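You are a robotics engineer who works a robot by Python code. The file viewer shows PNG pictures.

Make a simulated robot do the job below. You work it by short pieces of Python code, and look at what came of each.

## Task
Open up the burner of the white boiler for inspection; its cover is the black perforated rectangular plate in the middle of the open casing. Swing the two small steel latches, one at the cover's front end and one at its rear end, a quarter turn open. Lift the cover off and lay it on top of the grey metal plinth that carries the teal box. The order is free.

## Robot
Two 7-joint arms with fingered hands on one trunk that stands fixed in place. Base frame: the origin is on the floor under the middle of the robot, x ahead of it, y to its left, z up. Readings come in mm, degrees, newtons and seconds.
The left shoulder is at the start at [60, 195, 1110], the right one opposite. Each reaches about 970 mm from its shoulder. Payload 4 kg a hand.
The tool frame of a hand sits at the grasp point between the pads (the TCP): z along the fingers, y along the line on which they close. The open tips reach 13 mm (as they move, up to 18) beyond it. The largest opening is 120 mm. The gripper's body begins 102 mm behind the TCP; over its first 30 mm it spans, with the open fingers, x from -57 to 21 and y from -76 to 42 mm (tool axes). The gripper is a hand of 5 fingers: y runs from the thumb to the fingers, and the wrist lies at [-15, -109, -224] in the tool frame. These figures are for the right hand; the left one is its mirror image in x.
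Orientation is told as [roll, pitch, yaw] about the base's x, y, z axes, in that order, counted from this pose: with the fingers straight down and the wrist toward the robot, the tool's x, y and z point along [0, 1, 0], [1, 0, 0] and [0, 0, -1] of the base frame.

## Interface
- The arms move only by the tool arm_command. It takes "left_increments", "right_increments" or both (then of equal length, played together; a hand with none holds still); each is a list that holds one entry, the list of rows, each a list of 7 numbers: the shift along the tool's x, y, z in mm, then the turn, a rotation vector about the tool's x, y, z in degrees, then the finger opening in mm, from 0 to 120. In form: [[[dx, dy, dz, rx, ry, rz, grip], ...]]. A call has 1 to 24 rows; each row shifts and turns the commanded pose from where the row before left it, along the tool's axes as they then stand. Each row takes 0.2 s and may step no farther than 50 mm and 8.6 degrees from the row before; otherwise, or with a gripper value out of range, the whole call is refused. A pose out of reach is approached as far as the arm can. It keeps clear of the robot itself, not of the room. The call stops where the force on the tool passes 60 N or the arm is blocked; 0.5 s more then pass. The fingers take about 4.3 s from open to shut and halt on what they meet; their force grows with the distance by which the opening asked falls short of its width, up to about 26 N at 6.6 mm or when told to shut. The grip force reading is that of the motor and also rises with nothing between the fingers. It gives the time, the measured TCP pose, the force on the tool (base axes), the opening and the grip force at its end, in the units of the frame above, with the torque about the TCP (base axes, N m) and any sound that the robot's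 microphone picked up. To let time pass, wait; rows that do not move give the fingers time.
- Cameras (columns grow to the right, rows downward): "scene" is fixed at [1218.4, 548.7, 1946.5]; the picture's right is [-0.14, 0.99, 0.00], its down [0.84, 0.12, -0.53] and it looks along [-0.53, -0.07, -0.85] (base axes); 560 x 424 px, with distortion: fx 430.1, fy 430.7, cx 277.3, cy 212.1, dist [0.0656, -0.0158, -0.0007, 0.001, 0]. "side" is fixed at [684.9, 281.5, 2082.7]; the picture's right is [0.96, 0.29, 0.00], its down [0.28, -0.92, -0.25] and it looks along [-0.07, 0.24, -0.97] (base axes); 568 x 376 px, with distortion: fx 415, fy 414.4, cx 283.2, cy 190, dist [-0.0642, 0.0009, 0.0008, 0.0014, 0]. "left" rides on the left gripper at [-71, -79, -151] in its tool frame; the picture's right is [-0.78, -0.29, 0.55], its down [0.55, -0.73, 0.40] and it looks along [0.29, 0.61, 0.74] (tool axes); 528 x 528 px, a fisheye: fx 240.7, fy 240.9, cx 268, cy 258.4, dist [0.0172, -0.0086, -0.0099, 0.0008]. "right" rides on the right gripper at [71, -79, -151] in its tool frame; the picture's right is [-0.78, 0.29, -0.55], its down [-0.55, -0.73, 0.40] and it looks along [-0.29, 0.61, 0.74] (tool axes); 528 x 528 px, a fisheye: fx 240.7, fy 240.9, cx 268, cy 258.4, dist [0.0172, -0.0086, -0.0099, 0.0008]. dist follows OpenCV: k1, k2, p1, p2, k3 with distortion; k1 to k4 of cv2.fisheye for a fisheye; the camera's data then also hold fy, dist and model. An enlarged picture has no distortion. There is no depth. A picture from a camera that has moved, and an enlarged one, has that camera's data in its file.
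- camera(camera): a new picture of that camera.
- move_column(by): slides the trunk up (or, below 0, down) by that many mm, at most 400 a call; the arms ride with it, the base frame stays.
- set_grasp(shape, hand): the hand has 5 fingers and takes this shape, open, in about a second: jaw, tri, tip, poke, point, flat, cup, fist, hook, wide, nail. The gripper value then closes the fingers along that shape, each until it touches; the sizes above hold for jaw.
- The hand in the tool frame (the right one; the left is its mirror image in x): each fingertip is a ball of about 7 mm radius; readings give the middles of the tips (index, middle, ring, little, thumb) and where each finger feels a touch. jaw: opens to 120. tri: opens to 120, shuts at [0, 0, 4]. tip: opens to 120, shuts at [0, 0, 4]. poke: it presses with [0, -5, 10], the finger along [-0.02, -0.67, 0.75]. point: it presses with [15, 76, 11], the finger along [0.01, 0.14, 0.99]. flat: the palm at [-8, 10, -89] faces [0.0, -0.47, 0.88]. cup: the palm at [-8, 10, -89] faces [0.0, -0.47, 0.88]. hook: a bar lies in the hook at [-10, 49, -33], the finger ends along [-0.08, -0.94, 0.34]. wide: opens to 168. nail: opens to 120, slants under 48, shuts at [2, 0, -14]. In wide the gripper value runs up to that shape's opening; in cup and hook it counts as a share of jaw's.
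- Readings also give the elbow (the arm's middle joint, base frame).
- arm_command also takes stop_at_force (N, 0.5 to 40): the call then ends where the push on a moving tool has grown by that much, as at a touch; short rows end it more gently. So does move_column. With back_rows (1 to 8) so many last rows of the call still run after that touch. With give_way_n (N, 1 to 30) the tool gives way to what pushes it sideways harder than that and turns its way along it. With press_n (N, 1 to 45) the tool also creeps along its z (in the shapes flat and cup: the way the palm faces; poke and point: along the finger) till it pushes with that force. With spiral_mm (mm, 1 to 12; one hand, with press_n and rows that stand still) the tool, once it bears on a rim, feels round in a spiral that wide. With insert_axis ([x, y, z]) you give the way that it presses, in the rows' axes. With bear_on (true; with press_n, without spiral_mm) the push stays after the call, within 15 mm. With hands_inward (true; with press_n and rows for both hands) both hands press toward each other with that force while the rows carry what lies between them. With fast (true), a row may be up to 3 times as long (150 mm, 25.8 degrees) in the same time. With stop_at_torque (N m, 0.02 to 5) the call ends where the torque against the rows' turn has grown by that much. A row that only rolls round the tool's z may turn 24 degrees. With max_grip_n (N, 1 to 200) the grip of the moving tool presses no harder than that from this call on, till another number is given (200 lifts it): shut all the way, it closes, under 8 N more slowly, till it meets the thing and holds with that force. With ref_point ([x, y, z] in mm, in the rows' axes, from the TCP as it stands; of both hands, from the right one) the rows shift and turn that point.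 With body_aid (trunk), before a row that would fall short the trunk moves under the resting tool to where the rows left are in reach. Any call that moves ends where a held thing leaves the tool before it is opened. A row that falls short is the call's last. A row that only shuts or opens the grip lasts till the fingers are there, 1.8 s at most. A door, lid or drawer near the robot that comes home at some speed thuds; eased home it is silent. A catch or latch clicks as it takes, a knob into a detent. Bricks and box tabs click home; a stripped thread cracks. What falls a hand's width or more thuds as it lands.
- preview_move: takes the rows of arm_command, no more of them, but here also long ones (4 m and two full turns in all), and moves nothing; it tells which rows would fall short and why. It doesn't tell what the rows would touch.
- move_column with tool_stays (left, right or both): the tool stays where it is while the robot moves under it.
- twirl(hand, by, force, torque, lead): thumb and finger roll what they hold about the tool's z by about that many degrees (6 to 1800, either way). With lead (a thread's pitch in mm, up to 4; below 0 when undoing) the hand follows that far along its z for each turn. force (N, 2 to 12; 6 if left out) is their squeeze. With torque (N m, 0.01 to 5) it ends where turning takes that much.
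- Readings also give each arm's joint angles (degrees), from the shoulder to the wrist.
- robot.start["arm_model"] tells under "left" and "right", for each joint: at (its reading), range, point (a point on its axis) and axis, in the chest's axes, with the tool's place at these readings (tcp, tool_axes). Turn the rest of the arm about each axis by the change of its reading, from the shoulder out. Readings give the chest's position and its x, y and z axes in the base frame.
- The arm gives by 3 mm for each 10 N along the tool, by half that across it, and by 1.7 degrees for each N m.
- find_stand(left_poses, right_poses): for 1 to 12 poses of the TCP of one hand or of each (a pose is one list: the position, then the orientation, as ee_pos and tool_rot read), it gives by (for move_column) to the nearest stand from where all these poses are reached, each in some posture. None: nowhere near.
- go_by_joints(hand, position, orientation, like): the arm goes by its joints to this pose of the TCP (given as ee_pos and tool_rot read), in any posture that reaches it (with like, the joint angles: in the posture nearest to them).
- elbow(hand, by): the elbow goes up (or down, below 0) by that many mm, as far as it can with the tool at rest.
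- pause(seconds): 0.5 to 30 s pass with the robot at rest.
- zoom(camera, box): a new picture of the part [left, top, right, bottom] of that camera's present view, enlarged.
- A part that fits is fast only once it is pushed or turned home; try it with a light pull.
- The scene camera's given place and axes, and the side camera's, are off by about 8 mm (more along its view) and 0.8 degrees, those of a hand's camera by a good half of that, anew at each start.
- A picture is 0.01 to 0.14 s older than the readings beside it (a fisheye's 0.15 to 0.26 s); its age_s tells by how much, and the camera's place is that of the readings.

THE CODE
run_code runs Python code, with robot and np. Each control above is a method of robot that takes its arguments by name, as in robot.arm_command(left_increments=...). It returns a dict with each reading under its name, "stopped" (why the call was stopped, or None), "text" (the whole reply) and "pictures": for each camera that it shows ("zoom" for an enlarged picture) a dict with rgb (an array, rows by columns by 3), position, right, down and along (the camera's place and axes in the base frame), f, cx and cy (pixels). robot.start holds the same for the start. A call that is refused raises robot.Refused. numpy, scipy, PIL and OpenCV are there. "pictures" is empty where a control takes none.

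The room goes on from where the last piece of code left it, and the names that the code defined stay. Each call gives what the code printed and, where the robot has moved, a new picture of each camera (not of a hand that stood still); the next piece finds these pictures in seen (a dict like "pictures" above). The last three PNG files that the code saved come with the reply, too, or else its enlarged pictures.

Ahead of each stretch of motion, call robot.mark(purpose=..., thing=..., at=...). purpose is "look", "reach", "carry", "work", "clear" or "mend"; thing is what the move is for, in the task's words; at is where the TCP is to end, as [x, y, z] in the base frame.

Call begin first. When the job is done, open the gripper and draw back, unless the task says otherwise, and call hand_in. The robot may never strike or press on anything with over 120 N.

Request:
begin()

```text
The code runs in /workdir/runs/start0.
t: 0.0
left_ee_pos: [300.1, 387.7, 1332.1]
left_tool_rot: [-0.1, 0.1, 0.1]
left_wrist_force: [0.1, -0.1, 0.8]
left_wrist_torque: [-0.01, 0.01, 0.0]
left_grip_width: 119.7
left_finger_force: 0.0
left_shape: jaw
left_fingertips: [[-6.0, 66.8, 4.8], [10.9, 66.8, 5.4], [27.4, 67.8, 0.2], [43.2, 68.9, -18.7], [-0.2, -66.9, 1.8]]
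left_joint angles: [10.0, -36.1, 6.7, 103.8, -10.4, 73.2, -10.5]
left_elbow: [-115.6, 270.2, 1410.7]
right_ee_pos: [559.5, 80.6, 1240.5]
right_tool_rot: [0.0, 0.0, 0.0]
right_wrist_force: [0.6, 0.2, 1.2]
right_wrist_torque: [-0.01, 0.03, 0.02]
right_grip_width: 119.8
right_finger_force: 0.0
right_shape: jaw
right_fingertips: [[6.1, 66.7, 5.1], [-10.6, 66.7, 4.9], [-28.5, 68.0, 0.0], [-42.2, 68.5, -18.1], [-0.2, -67.5, 1.5]]
right_joint angles: [-39.1, 23.2, 11.5, 91.0, -50.7, 63.4, 65.2]
right_elbow: [190.7, -194.9, 1441.2]
trunk travel left (down, up): [-532.0, 58.0]
chest position: [0.9, 0.9, 1110.5]
chest axes: [[1.0, 0.0004, -0.0007], [-0.0004, 1.0, -0.0009], [0.0007, 0.0009, 1.0]]
at 0 s; pictures: scene, right, left, side
```

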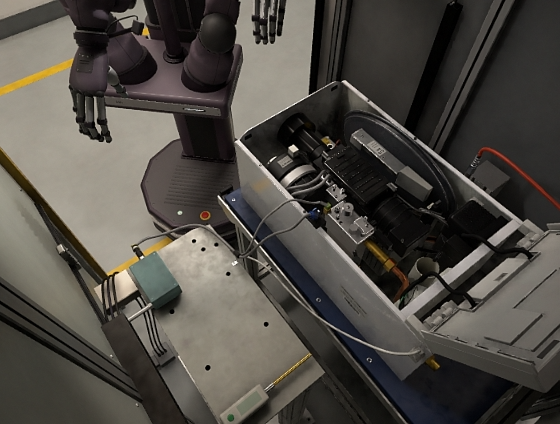

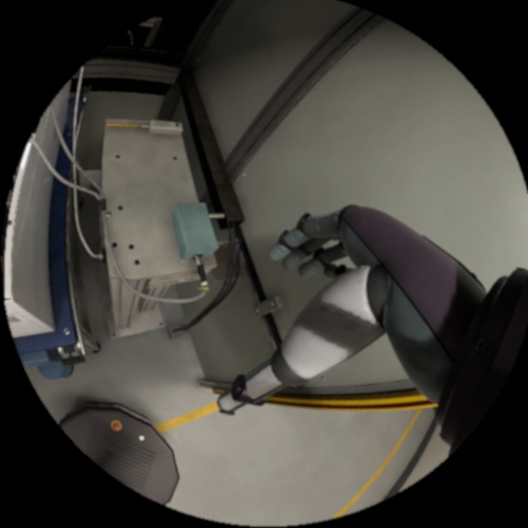

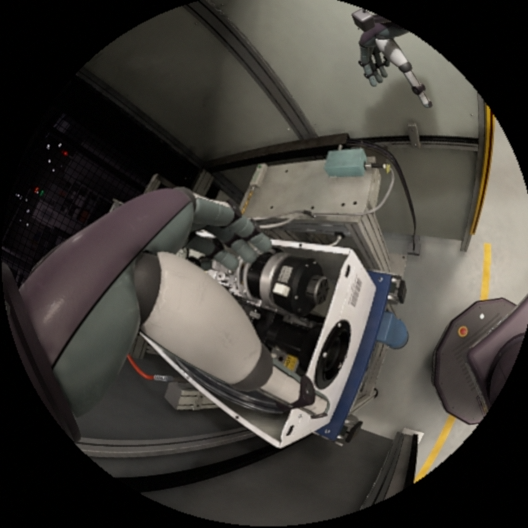

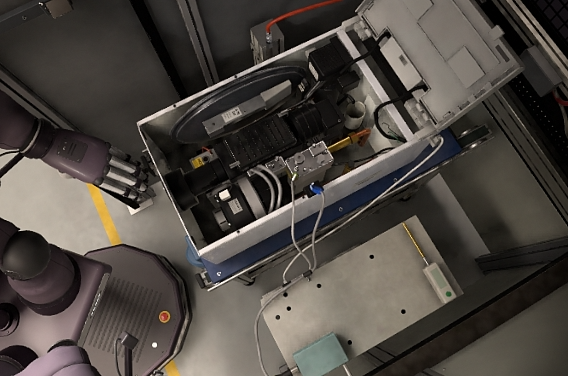

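```python
from PIL import Image
import cv2
def save(p,name,scale=1):
    im=Image.fromarray(p['rgb'])
    if scale!=1: im=im.resize((int(im.width*scale),int(im.height*scale)),Image.LANCZOS)
    im.save(name)
print(robot.start.keys())
z1=robot.zoom(camera='side',box=[200,90,320,190])['pictures']['zoom']
z2=robot.zoom(camera='scene',box=[305,125,425,225])['pictures']['zoom']
for z in (z1,z2): print({k:(v if k!='rgb' else v.shape) for k,v in z.items()})
save(z1,'z1.png');save(z2,'z2.png')
print(robot.start['arm_model'])
```

```text
dict_keys(['stopped', 'text', 't', 'left_ee_pos', 'left_tool_rot', 'left_wrist_force', 'left_wrist_torque', 'left_grip_width', 'left_finger_force', 'left_shape', 'left_fingertips', 'left_joint angles', 'left_elbow', 'right_ee_pos', 'right_tool_rot', 'right_wrist_force', 'right_wrist_torque', 'right_grip_width', 'right_finger_force', 'right_shape', 'right_fingertips', 'right_joint angles', 'right_elbow', 'trunk travel left (down, up)', 'chest position', 'chest axes', 'pictures', 'arm_model'])
{'position': array([ 684.9,  281.5, 2082.7]), 'right': array([0.9557, 0.2945, 0.    ]), 'down': array([ 0.2849, -0.9245, -0.2532]), 'along': array([-0.0746,  0.242 , -0.9674]), 'f': 1548.7, 'cx': 371.5, 'cy': 376.4, 'age_s': 0.078, 'rgb': (377, 568, 3)}
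{'position': array([1218.4,  548.7, 1946.5]), 'right': array([-0.1368,  0.9906,  0.    ]), 'down': array([ 0.8397,  0.116 , -0.5305]), 'along': array([-0.5255, -0.0726, -0.8477]), 'f': 1814.0, 'cx': -87.2, 'cy': 365.5, 'age_s': 0.091, 'rgb': (420, 560, 3)}
{'left': {'at': [10.04, -36.06, 6.68, 103.82, -10.4, 73.16, -10.48], 'range': [[-129.0, 129.0], [-84.0, 118.0], [-147.0, 147.0], [2.0, 147.0], [-164.0, 164.0], [-115.0, 115.0], [-172.0, 172.0]], 'point': [[59.4, 136.8, -155.7], [59.3, 193.6, 0.5], [-2.0, 212.7, 84.5], [-114.6, 265.5, 300.7], [-23.7, 293.9, 372.7], [189.5, 399.6, 446.4], [231.6, 399.6, 390.5]], 'axis': [[-0.0006, 0.3421, 0.9397], [-0.1741, 0.9253, -0.3369], [0.5801, -0.1801, -0.7944], [-0.0803, 0.9578, -0.2758], [-0.9257, -0.1743, -0.3358], [-0.1457, 0.9833, -0.1087], [-0.6023, -0.001, 0.7983]], 'slides': [False, False, False, False, False, False, False], 'tcp': [298.2, 384.8, 222.8], 'tool_axes': [[-0.0005, 1.0, 0.0009], [1.0, 0.0005, 0.0006], [0.0006, 0.0009, -1.0]]}, 'right': {'at': [-39.09, 23.16, 11.46, 91.03, -50.73, 63.44, 65.21], 'range': [[-129.0, 129.0], [-84.0, 118.0], [-147.0, 147.0], [2.0, 147.0], [-164.0, 164.0], [-115.0, 115.0], [-172.0, 172.0]], 'point': [[59.4, -138.5, -155.9], [59.3, -195.6, 0.1], [91.5, -204.4, 100.4], [188.2, -194.4, 330.2], [264.4, -105.0, 351.1], [448.2, 63.1, 355.2], [490.4, 63.2, 299.3]], 'axis': [[0.0006, 0.3437, -0.9391], [-0.6308, 0.7288, 0.2664], [0.3046, -0.0832, 0.9489], [-0.76, 0.5793, 0.2948], [0.5686, 0.8122, -0.1303], [-0.7248, 0.4198, -0.5463], [0.6022, 0.0009, -0.7984]], 'slides': [False, False, False, False, False, False, False], 'tcp': [556.9, 78.3, 131.6], 'tool_axes': [[-0.0002, 1.0, 0.001], [1.0, 0.0002, 0.0005], [0.0005, 0.001, -1.0]]}}
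at 0 s; pictures: z1.png, z2.png
```

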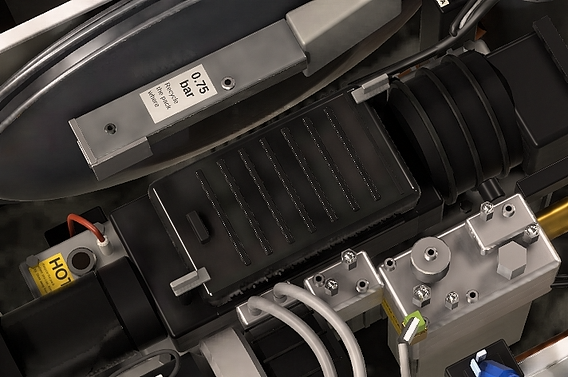

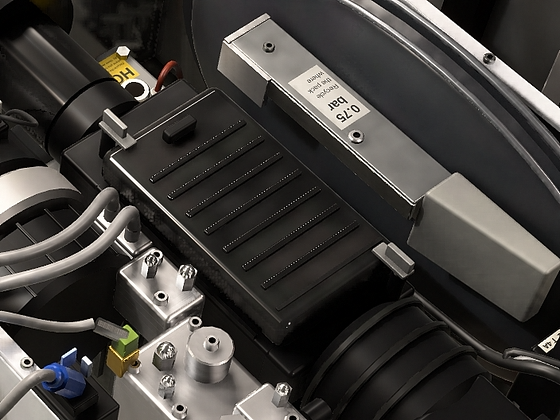

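```python
Z={}
def zm(name,cam,c,half,scale=1,gam=1):
    z=robot.zoom(camera=cam,box=[c[0]-half,c[1]-half,c[0]+half,c[1]+half])['pictures']['zoom']
    Z[name]=z
    im=(255*(z['rgb']/255.)**gam).astype(np.uint8)
    im=Image.fromarray(im); im=im.resize((int(im.width*scale),int(im.height*scale)),Image.LANCZOS); im.save(name+'.png')
    print(name,{k:(v if k!='rgb' else v.shape) for k,v in z.items()})
    return z
Z['z1']=z1;Z['z2']=z2
zm('sa','side',(232,159),17,2,0.7);zm('sb','side',(283,115),17,2,0.7)
```

```text
sa {'position': array([ 684.9,  281.5, 2082.7]), 'right': array([0.9557, 0.2945, 0.    ]), 'down': array([ 0.2849, -0.9245, -0.2532]), 'along': array([-0.0746,  0.242 , -0.9674]), 'f': 4572.3, 'cx': 849.7, 'cy': 531.2, 'age_s': 0.078, 'rgb': (377, 568, 3)}
sb {'position': array([ 684.9,  281.5, 2082.7]), 'right': array([0.9557, 0.2945, 0.    ]), 'down': array([ 0.2849, -0.9245, -0.2532]), 'along': array([-0.0746,  0.242 , -0.9674]), 'f': 4549.5, 'cx': 286.7, 'cy': 1014.0, 'age_s': 0.078, 'rgb': (377, 568, 3)}
at 0 s; pictures: sa.png, sb.png
```

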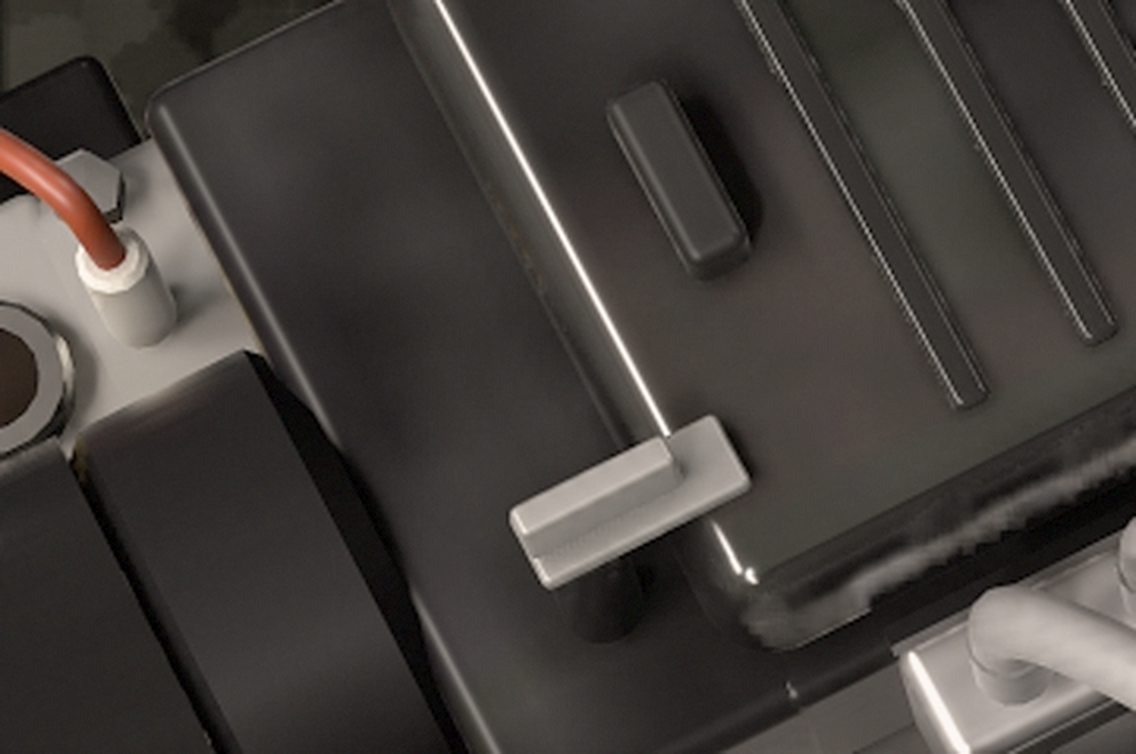

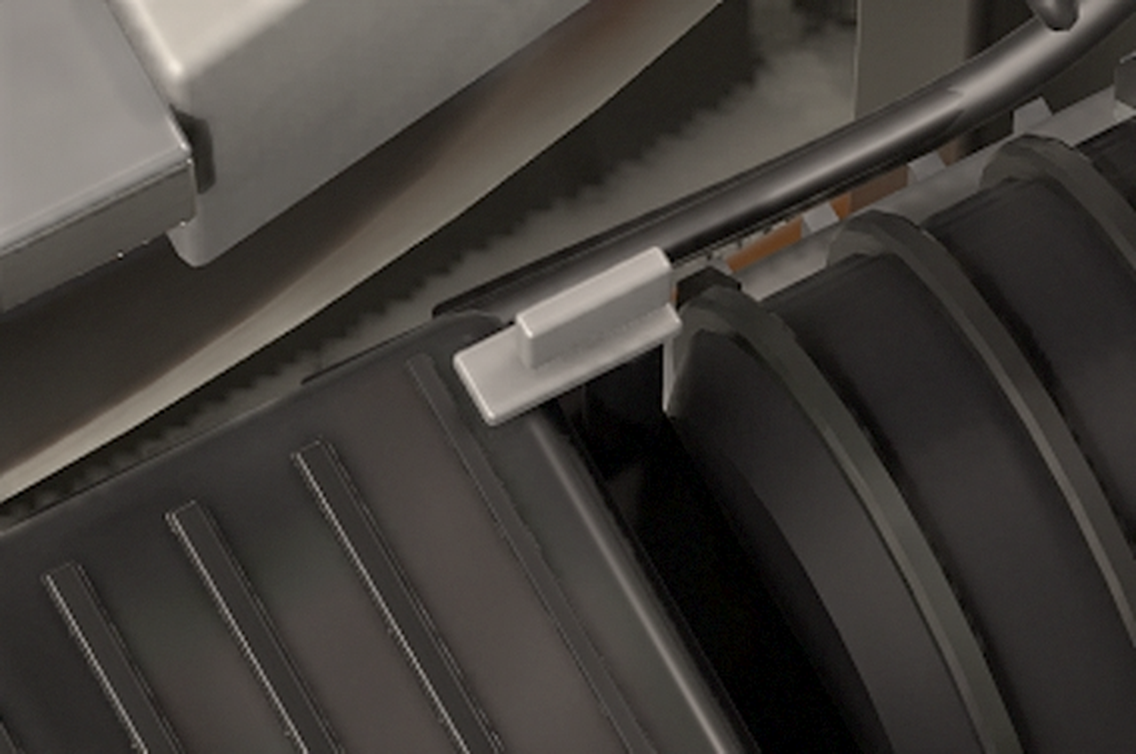

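```python
zm('ca','scene',(333,155),17,2,0.7);zm('cb','scene',(391,187),17,2,0.7)
```

```text
ca {'position': array([1218.4,  548.7, 1946.5]), 'right': array([-0.1368,  0.9906,  0.    ]), 'down': array([ 0.8397,  0.116 , -0.5305]), 'along': array([-0.5255, -0.0726, -0.8477]), 'f': 5335.3, 'cx': -408.9, 'cy': 915.0, 'age_s': 0.091, 'rgb': (420, 560, 3)}
cb {'position': array([1218.4,  548.7, 1946.5]), 'right': array([-0.1368,  0.9906,  0.    ]), 'down': array([ 0.8397,  0.116 , -0.5305]), 'along': array([-0.5255, -0.0726, -0.8477]), 'f': 5347.9, 'cx': -1125.7, 'cy': 520.0, 'age_s': 0.091, 'rgb': (420, 560, 3)}
at 0 s; pictures: ca.png, cb.png
```

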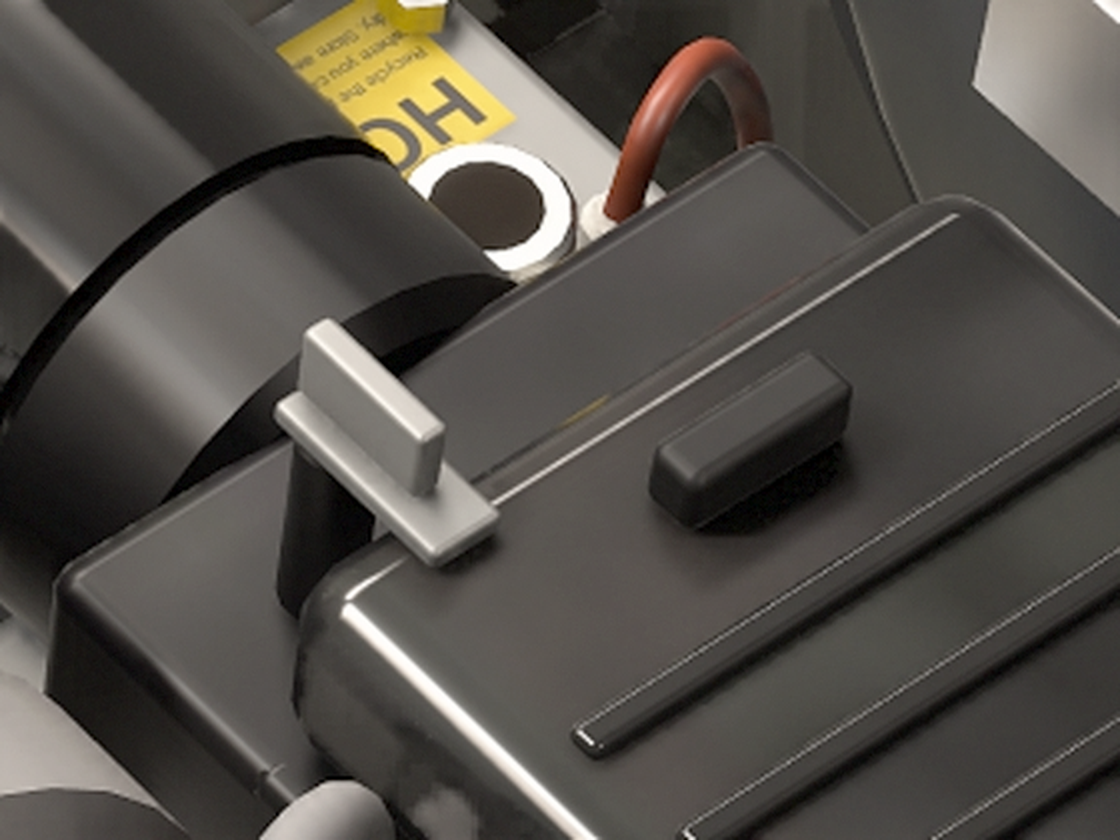

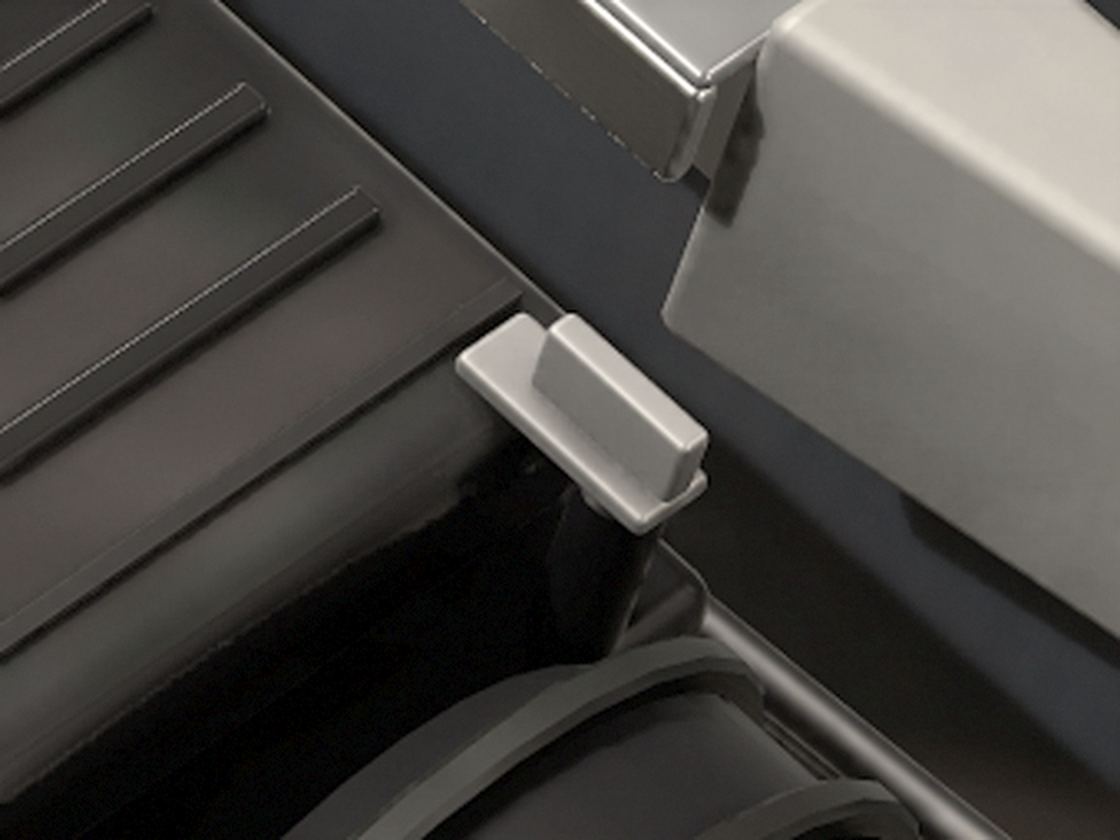

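```python
def ray(p,u,v):
    x=(u-p['cx'])/p['f']; y=(v-p['cy'])/p.get('fy',p['f'])
    if 'dist' in p and p['dist'] is not None:
        K=np.array([[p['f'],0,p['cx']],[0,p.get('fy',p['f']),p['cy']],[0,0,1]])
        pt=np.array([[[u,v]]],float)
        if 'fish' in str(p.get('model')): x,y=cv2.fisheye.undistortPoints(pt,K,np.array(p['dist'],float))[0,0]
        else: x,y=cv2.undistortPoints(pt,K,np.array(p['dist'],float))[0,0]
    d=np.array(p['right'])*x+np.array(p['down'])*y+np.array(p['along'])
    return np.array(p['position'],float),d/np.linalg.norm(d)
def tri(rs):
    A=np.zeros((3,3));b=np.zeros(3)
    for o,d in rs:
        M=np.eye(3)-np.outer(d,d);A+=M;b+=M@o
    X=np.linalg.solve(A,b)
    return X,[np.linalg.norm(np.cross(X-o,d)) for o,d in rs]
def R2(n,u,v,s=2): return ray(Z[n],(u+.5)/s-.5,(v+.5)/s-.5)
np.set_printoptions(precision=1,suppress=True)
pts={'A fin top outer':(('sa',517,523),('ca',317,327)),
'A fin top inner':(('sa',665,449),('ca',433,433)),
'A plate tip L':(('sa',712,417),('ca',497,513)),
'A plate tip R':(('sa',749,482),('ca',435,556)),
'A plate back R':(('sa',548,585),('ca',278,410)),
'handle top L':(('sa',636,93),('ca',828,368)),
'handle top R':(('sa',717,251),('ca',675,465)),
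'B fin top inner':(('sb',524,323),('cb',560,322)),
'B fin top outer':(('sb',663,259),('cb',697,440)),
'B plate tip L':(('sb',455,357),('cb',523,315)),
'B plate tip R':(('sb',492,420),('cb',459,361)),
'B plate back R':(('sb',681,322),('cb',641,526)),
'rib1 R':(('sa',968,399),('ca',587,738)),
'rib6 L':(('sb',308,447),('cb',368,197)),
'rib5 L':(('sb',181,509),('cb',256,95)),
}
for k,v in pts.items():
    print(k,*tri([R2(*a) for a in v]))
for k,p in robot.start['pictures'].items(): print(k,{k:(v if k!='rgb' else v.shape) for k,v in p.items()})
```

```text
A fin top outer [ 449.   566.  1041.6] [np.float64(2.0580284574133163), np.float64(2.0580284574134837)]
A fin top inner [ 463.2  579.7 1042.8] [np.float64(2.0501331723652485), np.float64(2.050133172365624)]
A plate tip L [ 465.3  587.9 1033.1] [np.float64(1.9623879756769134), np.float64(1.9623879756769065)]
A plate tip R [ 472.1  581.6 1033. ] [np.float64(2.0725316497165496), np.float64(2.072531649716806)]
A plate back R [ 452.7  562.7 1031.2] [np.float64(2.2832744100068485), np.float64(2.283274410006797)]
handle top L [ 444.5  622.5 1038.8] [np.float64(1.6198215176318551), np.float64(1.619821517631837)]
handle top R [ 460.2  606.5 1038.4] [np.float64(1.8679340830498858), np.float64(1.8679340830496651)]
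B fin top inner [ 534.8  747.4 1047.6] [np.float64(0.4730049106522244), np.float64(0.473004910652125)]
B fin top outer [ 548.7  760.8 1048.3] [np.float64(0.8518938710137308), np.float64(0.8518938710137328)]
B plate tip L [ 526.2  745.7 1036.6] [np.float64(0.7721653266525048), np.float64(0.7721653266524446)]
B plate tip R [ 533.1  739.1 1036.6] [np.float64(0.850077390644952), np.float64(0.8500773906449316)]
B plate back R [ 552.   758.  1037.3] [np.float64(0.4719333361512207), np.float64(0.47193333615116884)]
rib1 R [ 493.8  599.8 1031.7] [np.float64(2.0652413215508614), np.float64(2.0652413215507788)]
rib6 L [ 512.   729.6 1035.2] [np.float64(1.0140342924816028), np.float64(1.0140342924815746)]
rib5 L [ 499.1  717.8 1033.8] [np.float64(1.2175430572190593), np.float64(1.217543057219088)]
scene {'position': array([1218.4,  548.7, 1946.5]), 'right': array([-0.1,  1. ,  0. ]), 'down': array([ 0.8,  0.1, -0.5]), 'along': array([-0.5, -0.1, -0.8]), 'f': 430.1, 'cx': 277.3, 'cy': 212.1, 'fy': 430.7, 'dist': array([ 0.1, -0. , -0. ,  0. ,  0. ]), 'model': 'radial', 'age_s': 0.091, 'rgb': (424, 560, 3)}
right {'position': array([ 479.5,  150.8, 1391.3]), 'right': array([ 0.3, -0.8,  0.5]), 'down': array([-0.7, -0.6, -0.4]), 'along': array([ 0.6, -0.3, -0.7]), 'f': 240.7, 'cx': 268.0, 'cy': 258.4, 'fy': 240.9, 'dist': array([ 0., -0., -0.,  0.]), 'model': 'fisheye', 'age_s': 0.24, 'rgb': (528, 528, 3)}
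left {'position': array([ 220.1,  317.3, 1482.7]), 'right': array([-0.3, -0.8, -0.5]), 'down': array([-0.7,  0.5, -0.4]), 'along': array([ 0.6,  0.3, -0.7]), 'f': 240.7, 'cx': 268.0, 'cy': 258.4, 'fy': 240.9, 'dist': array([ 0., -0., -0.,  0.]), 'model': 'fisheye', 'age_s': 0.206, 'rgb': (528, 528, 3)}
side {'position': array([ 684.9,  281.5, 2082.7]), 'right': array([1. , 0.3, 0. ]), 'down': array([ 0.3, -0.9, -0.3]), 'along': array([-0.1,  0.2, -1. ]), 'f': 415.0, 'cx': 283.2, 'cy': 190.0, 'fy': 414.4, 'dist': array([-0.1,  0. ,  0. ,  0. ,  0. ]), 'model': 'radial', 'age_s': 0.078, 'rgb': (376, 568, 3)}
at 0 s; pictures: none, as the robot has not moved
```

```python
zm('sp','side',(362,295),80,2,0.9);zm('cp','scene',(215,320),100,2,0.9)
zm('lw','left',(270,290),90,2,0.7)
```

```text
sp {'position': array([ 684.9,  281.5, 2082.7]), 'right': array([1. , 0.3, 0. ]), 'down': array([ 0.3, -0.9, -0.3]), 'along': array([-0.1,  0.2, -1. ]), 'f': 952.2, 'cx': 99.5, 'cy': -57.5, 'age_s': 0.078, 'rgb': (377, 568, 3)}
cp {'position': array([1218.4,  548.7, 1946.5]), 'right': array([-0.1,  1. ,  0. ]), 'down': array([ 0.8,  0.1, -0.5]), 'along': array([-0.5, -0.1, -0.8]), 'f': 917.2, 'cx': 411.5, 'cy': -16.9, 'age_s': 0.091, 'rgb': (420, 560, 3)}
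lw {'position': array([ 220.1,  317.3, 1482.7]), 'right': array([-0.3, -0.8, -0.5]), 'down': array([-0.7,  0.5, -0.4]), 'along': array([ 0.6,  0.3, -0.7]), 'f': 614.3, 'cx': 257.3, 'cy': 164.8, 'age_s': 0.206, 'rgb': (528, 528, 3)}
at 0 s; pictures: sp.png, cp.png, lw.png
```

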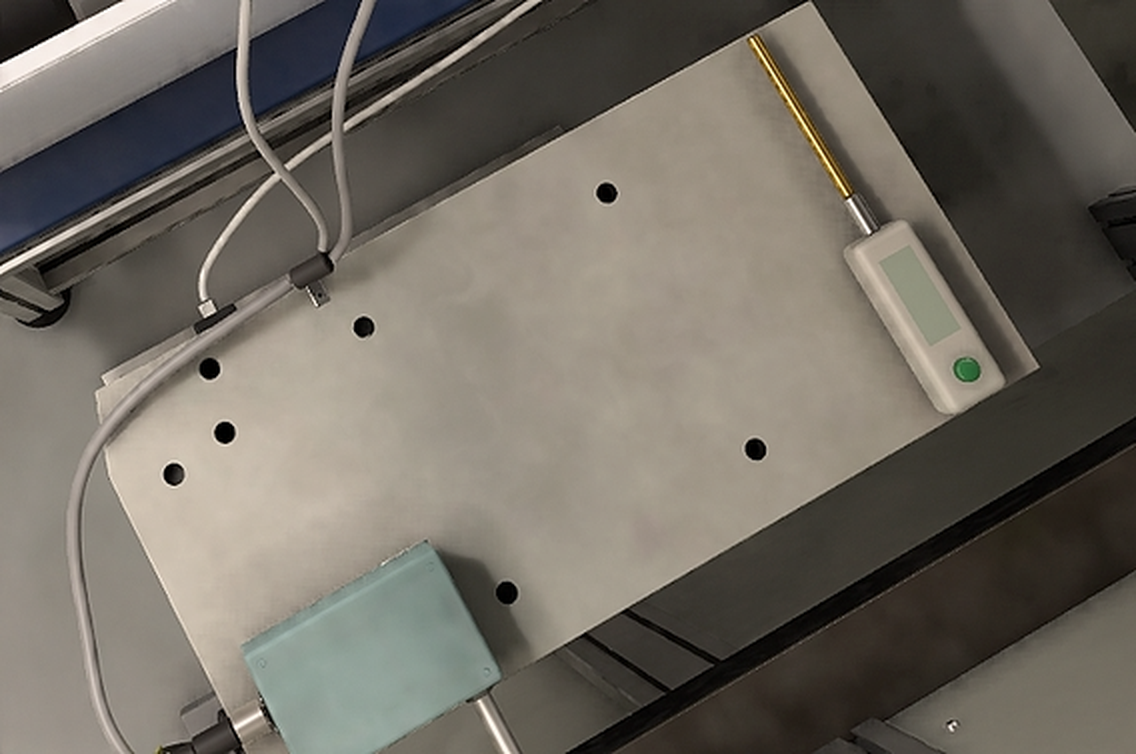

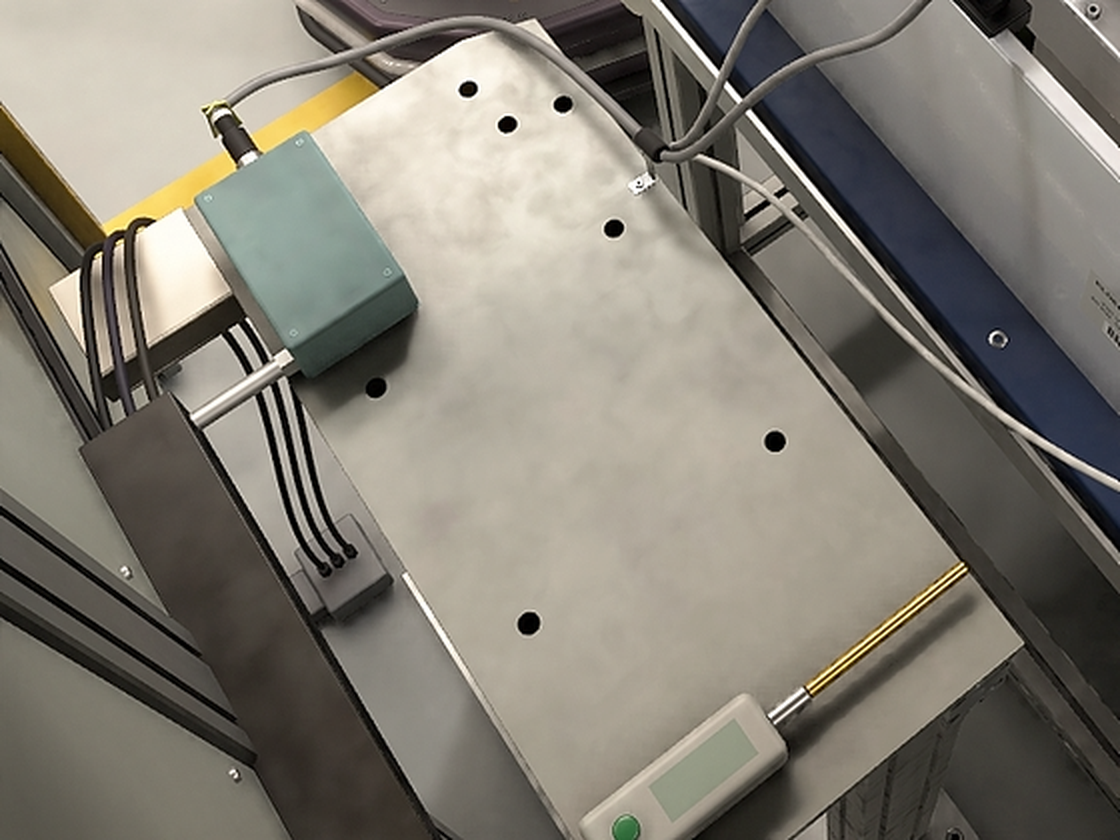

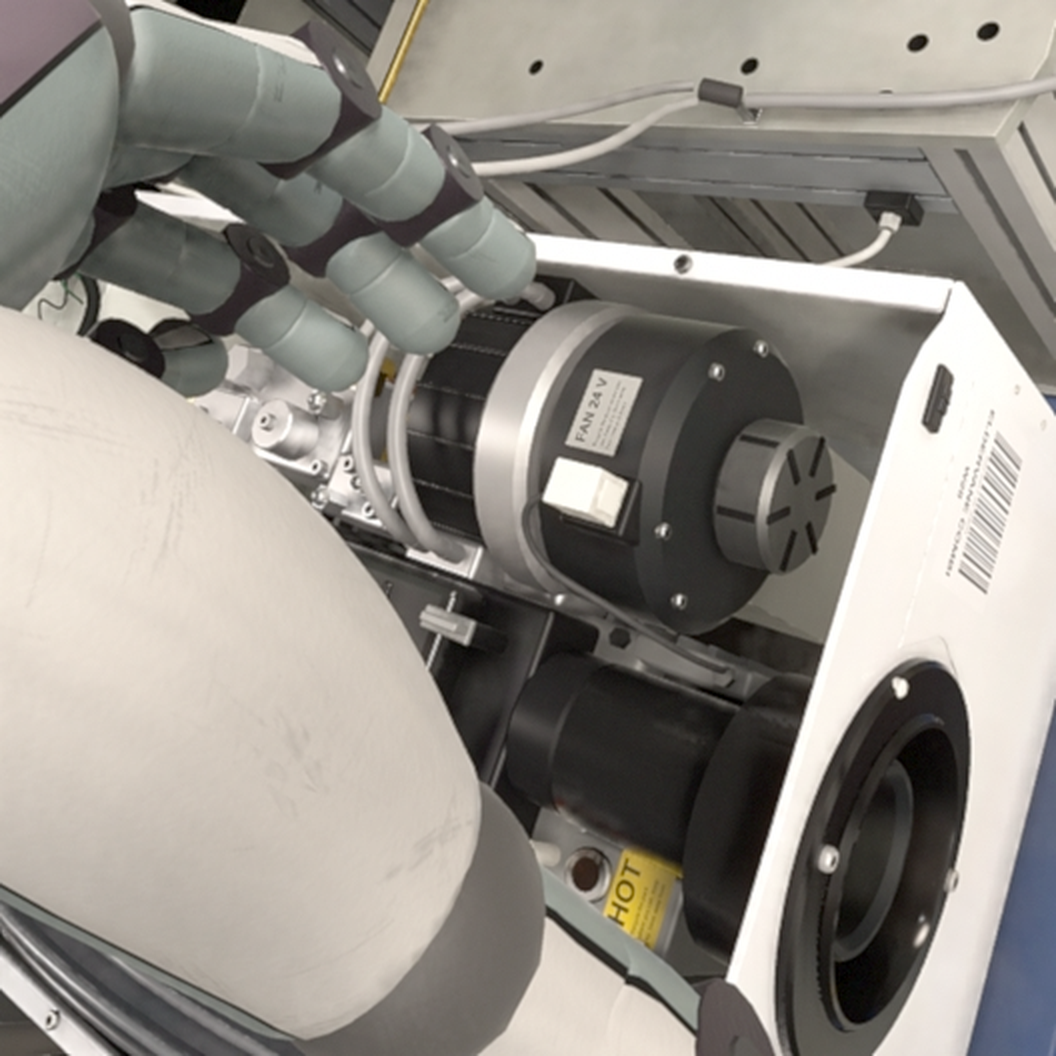

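```python
_=zm('sm','side',(258,138),42,2,0.6);_=zm('cm','scene',(360,175),45,2,0.6)
```

```text
sm {'position': array([ 684.9,  281.5, 2082.7]), 'right': array([1. , 0.3, 0. ]), 'down': array([ 0.3, -0.9, -0.3]), 'along': array([-0.1,  0.2, -1. ]), 'f': 1844.6, 'cx': 396.9, 'cy': 421.0, 'age_s': 0.078, 'rgb': (377, 568, 3)}
cm {'position': array([1218.4,  548.7, 1946.5]), 'right': array([-0.1,  1. ,  0. ]), 'down': array([ 0.8,  0.1, -0.5]), 'along': array([-0.5, -0.1, -0.8]), 'f': 2015.5, 'cx': -105.4, 'cy': 382.9, 'age_s': 0.091, 'rgb': (420, 560, 3)}
at 0 s; pictures: sm.png, cm.png
```

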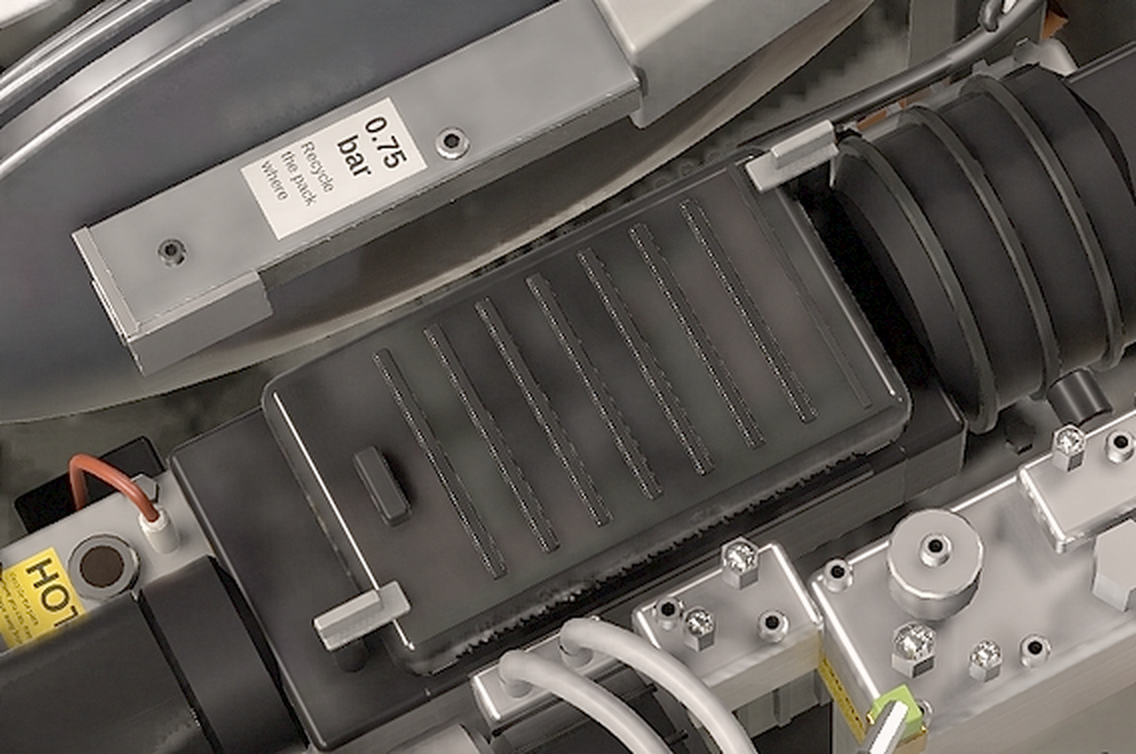

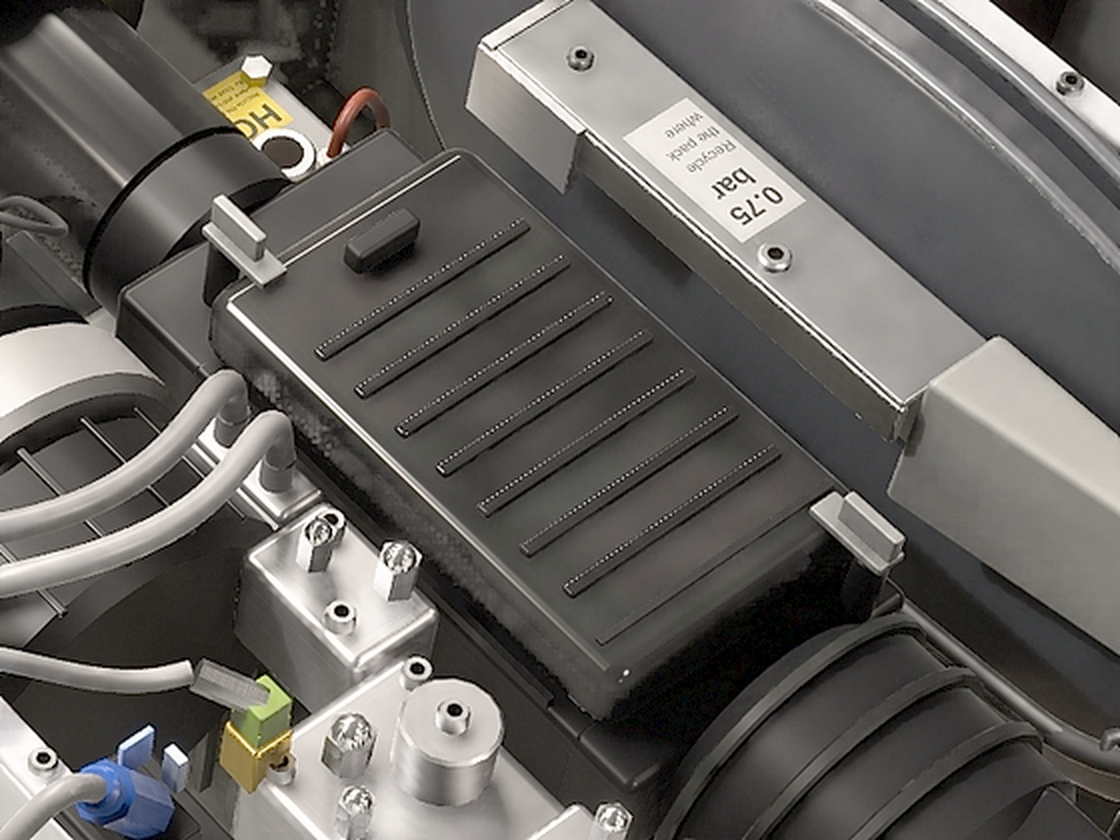

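```python
_=zm('rp','right',(150,205),75,2,0.9);_=zm('lp','left',(320,190),65,2,0.8);_=zm('ll','left',(262,300),45,2,0.7)
```

```text
rp {'position': array([ 479.5,  150.8, 1391.3]), 'right': array([ 0.3, -0.8,  0.5]), 'down': array([-0.7, -0.6, -0.4]), 'along': array([ 0.6, -0.3, -0.7]), 'f': 521.4, 'cx': 622.3, 'cy': 440.7, 'age_s': 0.24, 'rgb': (528, 528, 3)}
lp {'position': array([ 220.1,  317.3, 1482.7]), 'right': array([-0.3, -0.8, -0.5]), 'down': array([-0.7,  0.5, -0.4]), 'along': array([ 0.6,  0.3, -0.7]), 'f': 797.0, 'cx': 51.1, 'cy': 539.2, 'age_s': 0.206, 'rgb': (528, 528, 3)}
ll {'position': array([ 220.1,  317.3, 1482.7]), 'right': array([-0.3, -0.8, -0.5]), 'down': array([-0.7,  0.5, -0.4]), 'along': array([ 0.6,  0.3, -0.7]), 'f': 1336.8, 'cx': 299.7, 'cy': 18.8, 'age_s': 0.206, 'rgb': (528, 528, 3)}
at 0 s; pictures: rp.png, lp.png, ll.png
```

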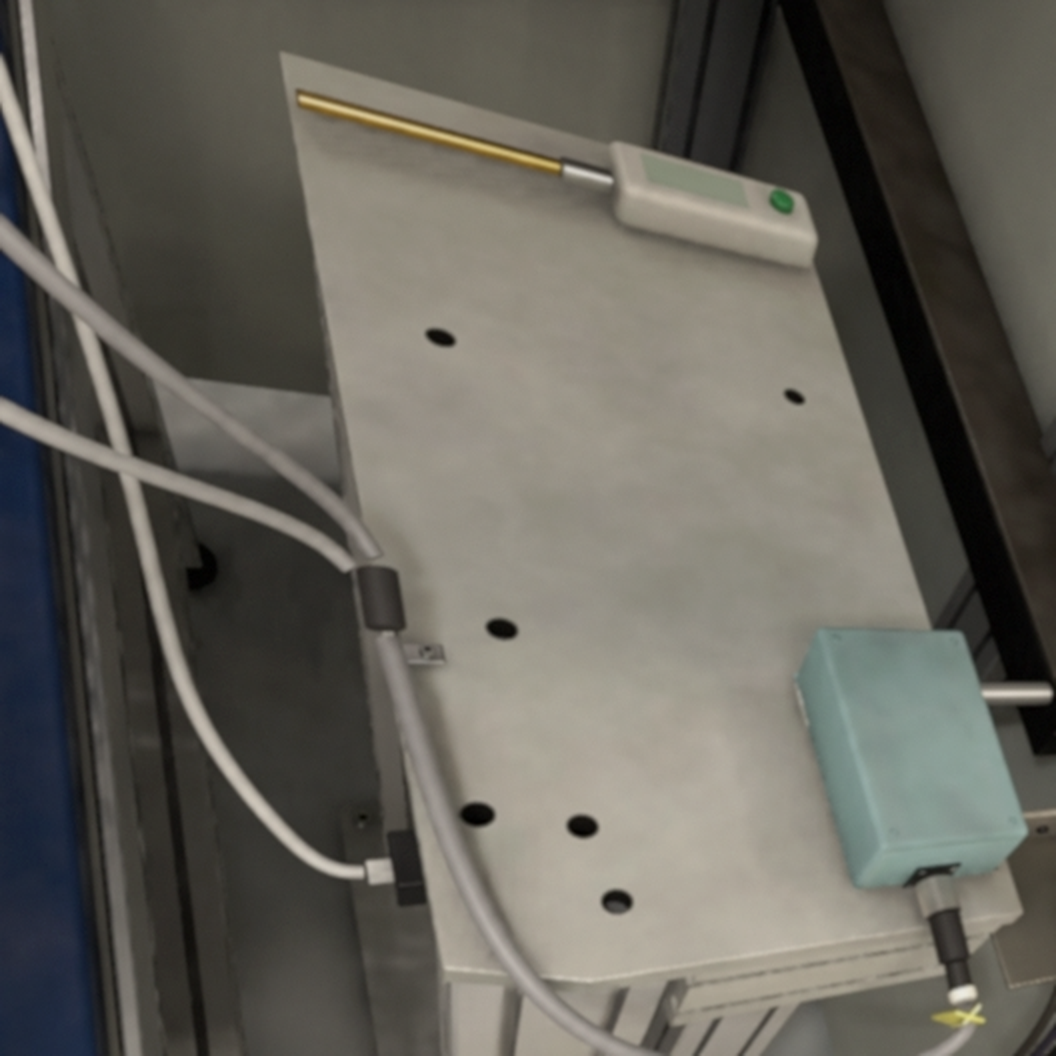

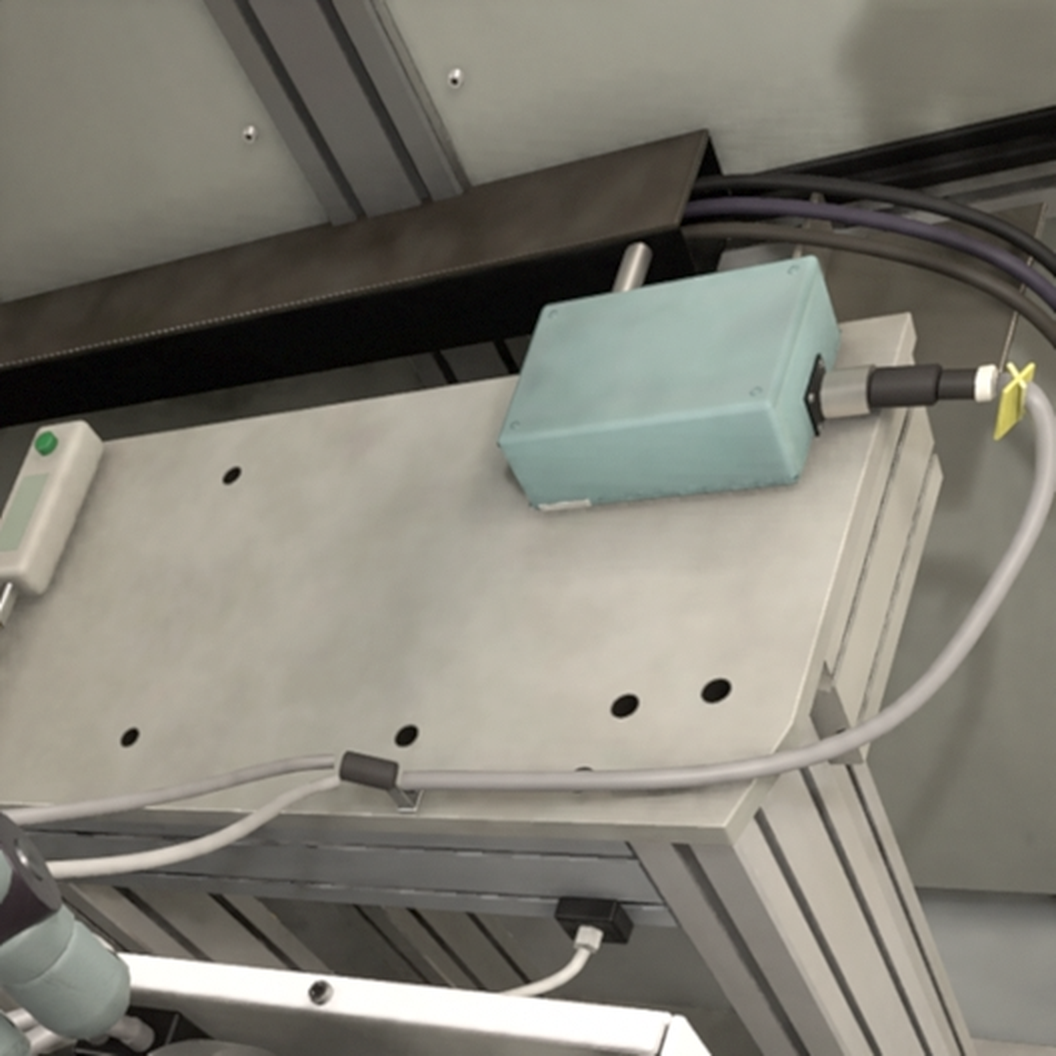

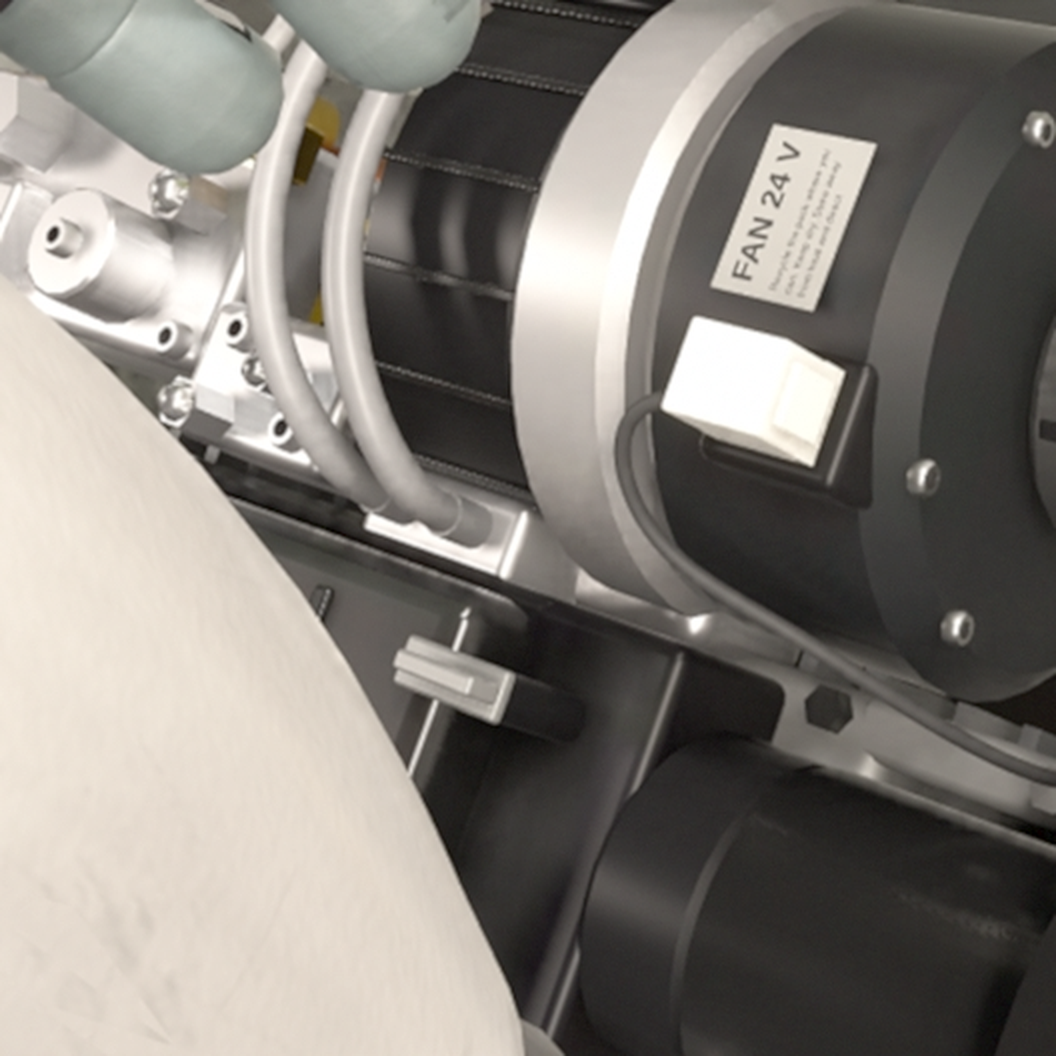

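```python
_=zm('sf','side',(205,190),75,2,0.7);_=zm('cf','scene',(300,145),70,2,0.7);_=zm('ch','scene',(95,110),40,2,0.6)
```

```text
sf {'position': array([ 684.9,  281.5, 2082.7]), 'right': array([1. , 0.3, 0. ]), 'down': array([ 0.3, -0.9, -0.3]), 'along': array([-0.1,  0.2, -1. ]), 'f': 1027.2, 'cx': 479.9, 'cy': 188.4, 'age_s': 0.078, 'rgb': (377, 568, 3)}
cf {'position': array([1218.4,  548.7, 1946.5]), 'right': array([-0.1,  1. ,  0. ]), 'down': array([ 0.8,  0.1, -0.5]), 'along': array([-0.5, -0.1, -0.8]), 'f': 1301.7, 'cx': 211.6, 'cy': 411.2, 'age_s': 0.091, 'rgb': (420, 560, 3)}
ch {'position': array([1218.4,  548.7, 1946.5]), 'right': array([-0.1,  1. ,  0. ]), 'down': array([ 0.8,  0.1, -0.5]), 'along': array([-0.5, -0.1, -0.8]), 'f': 2283.5, 'cx': 1233.9, 'cy': 743.5, 'age_s': 0.091, 'rgb': (420, 560, 3)}
at 0 s; pictures: sf.png, cf.png, ch.png
```

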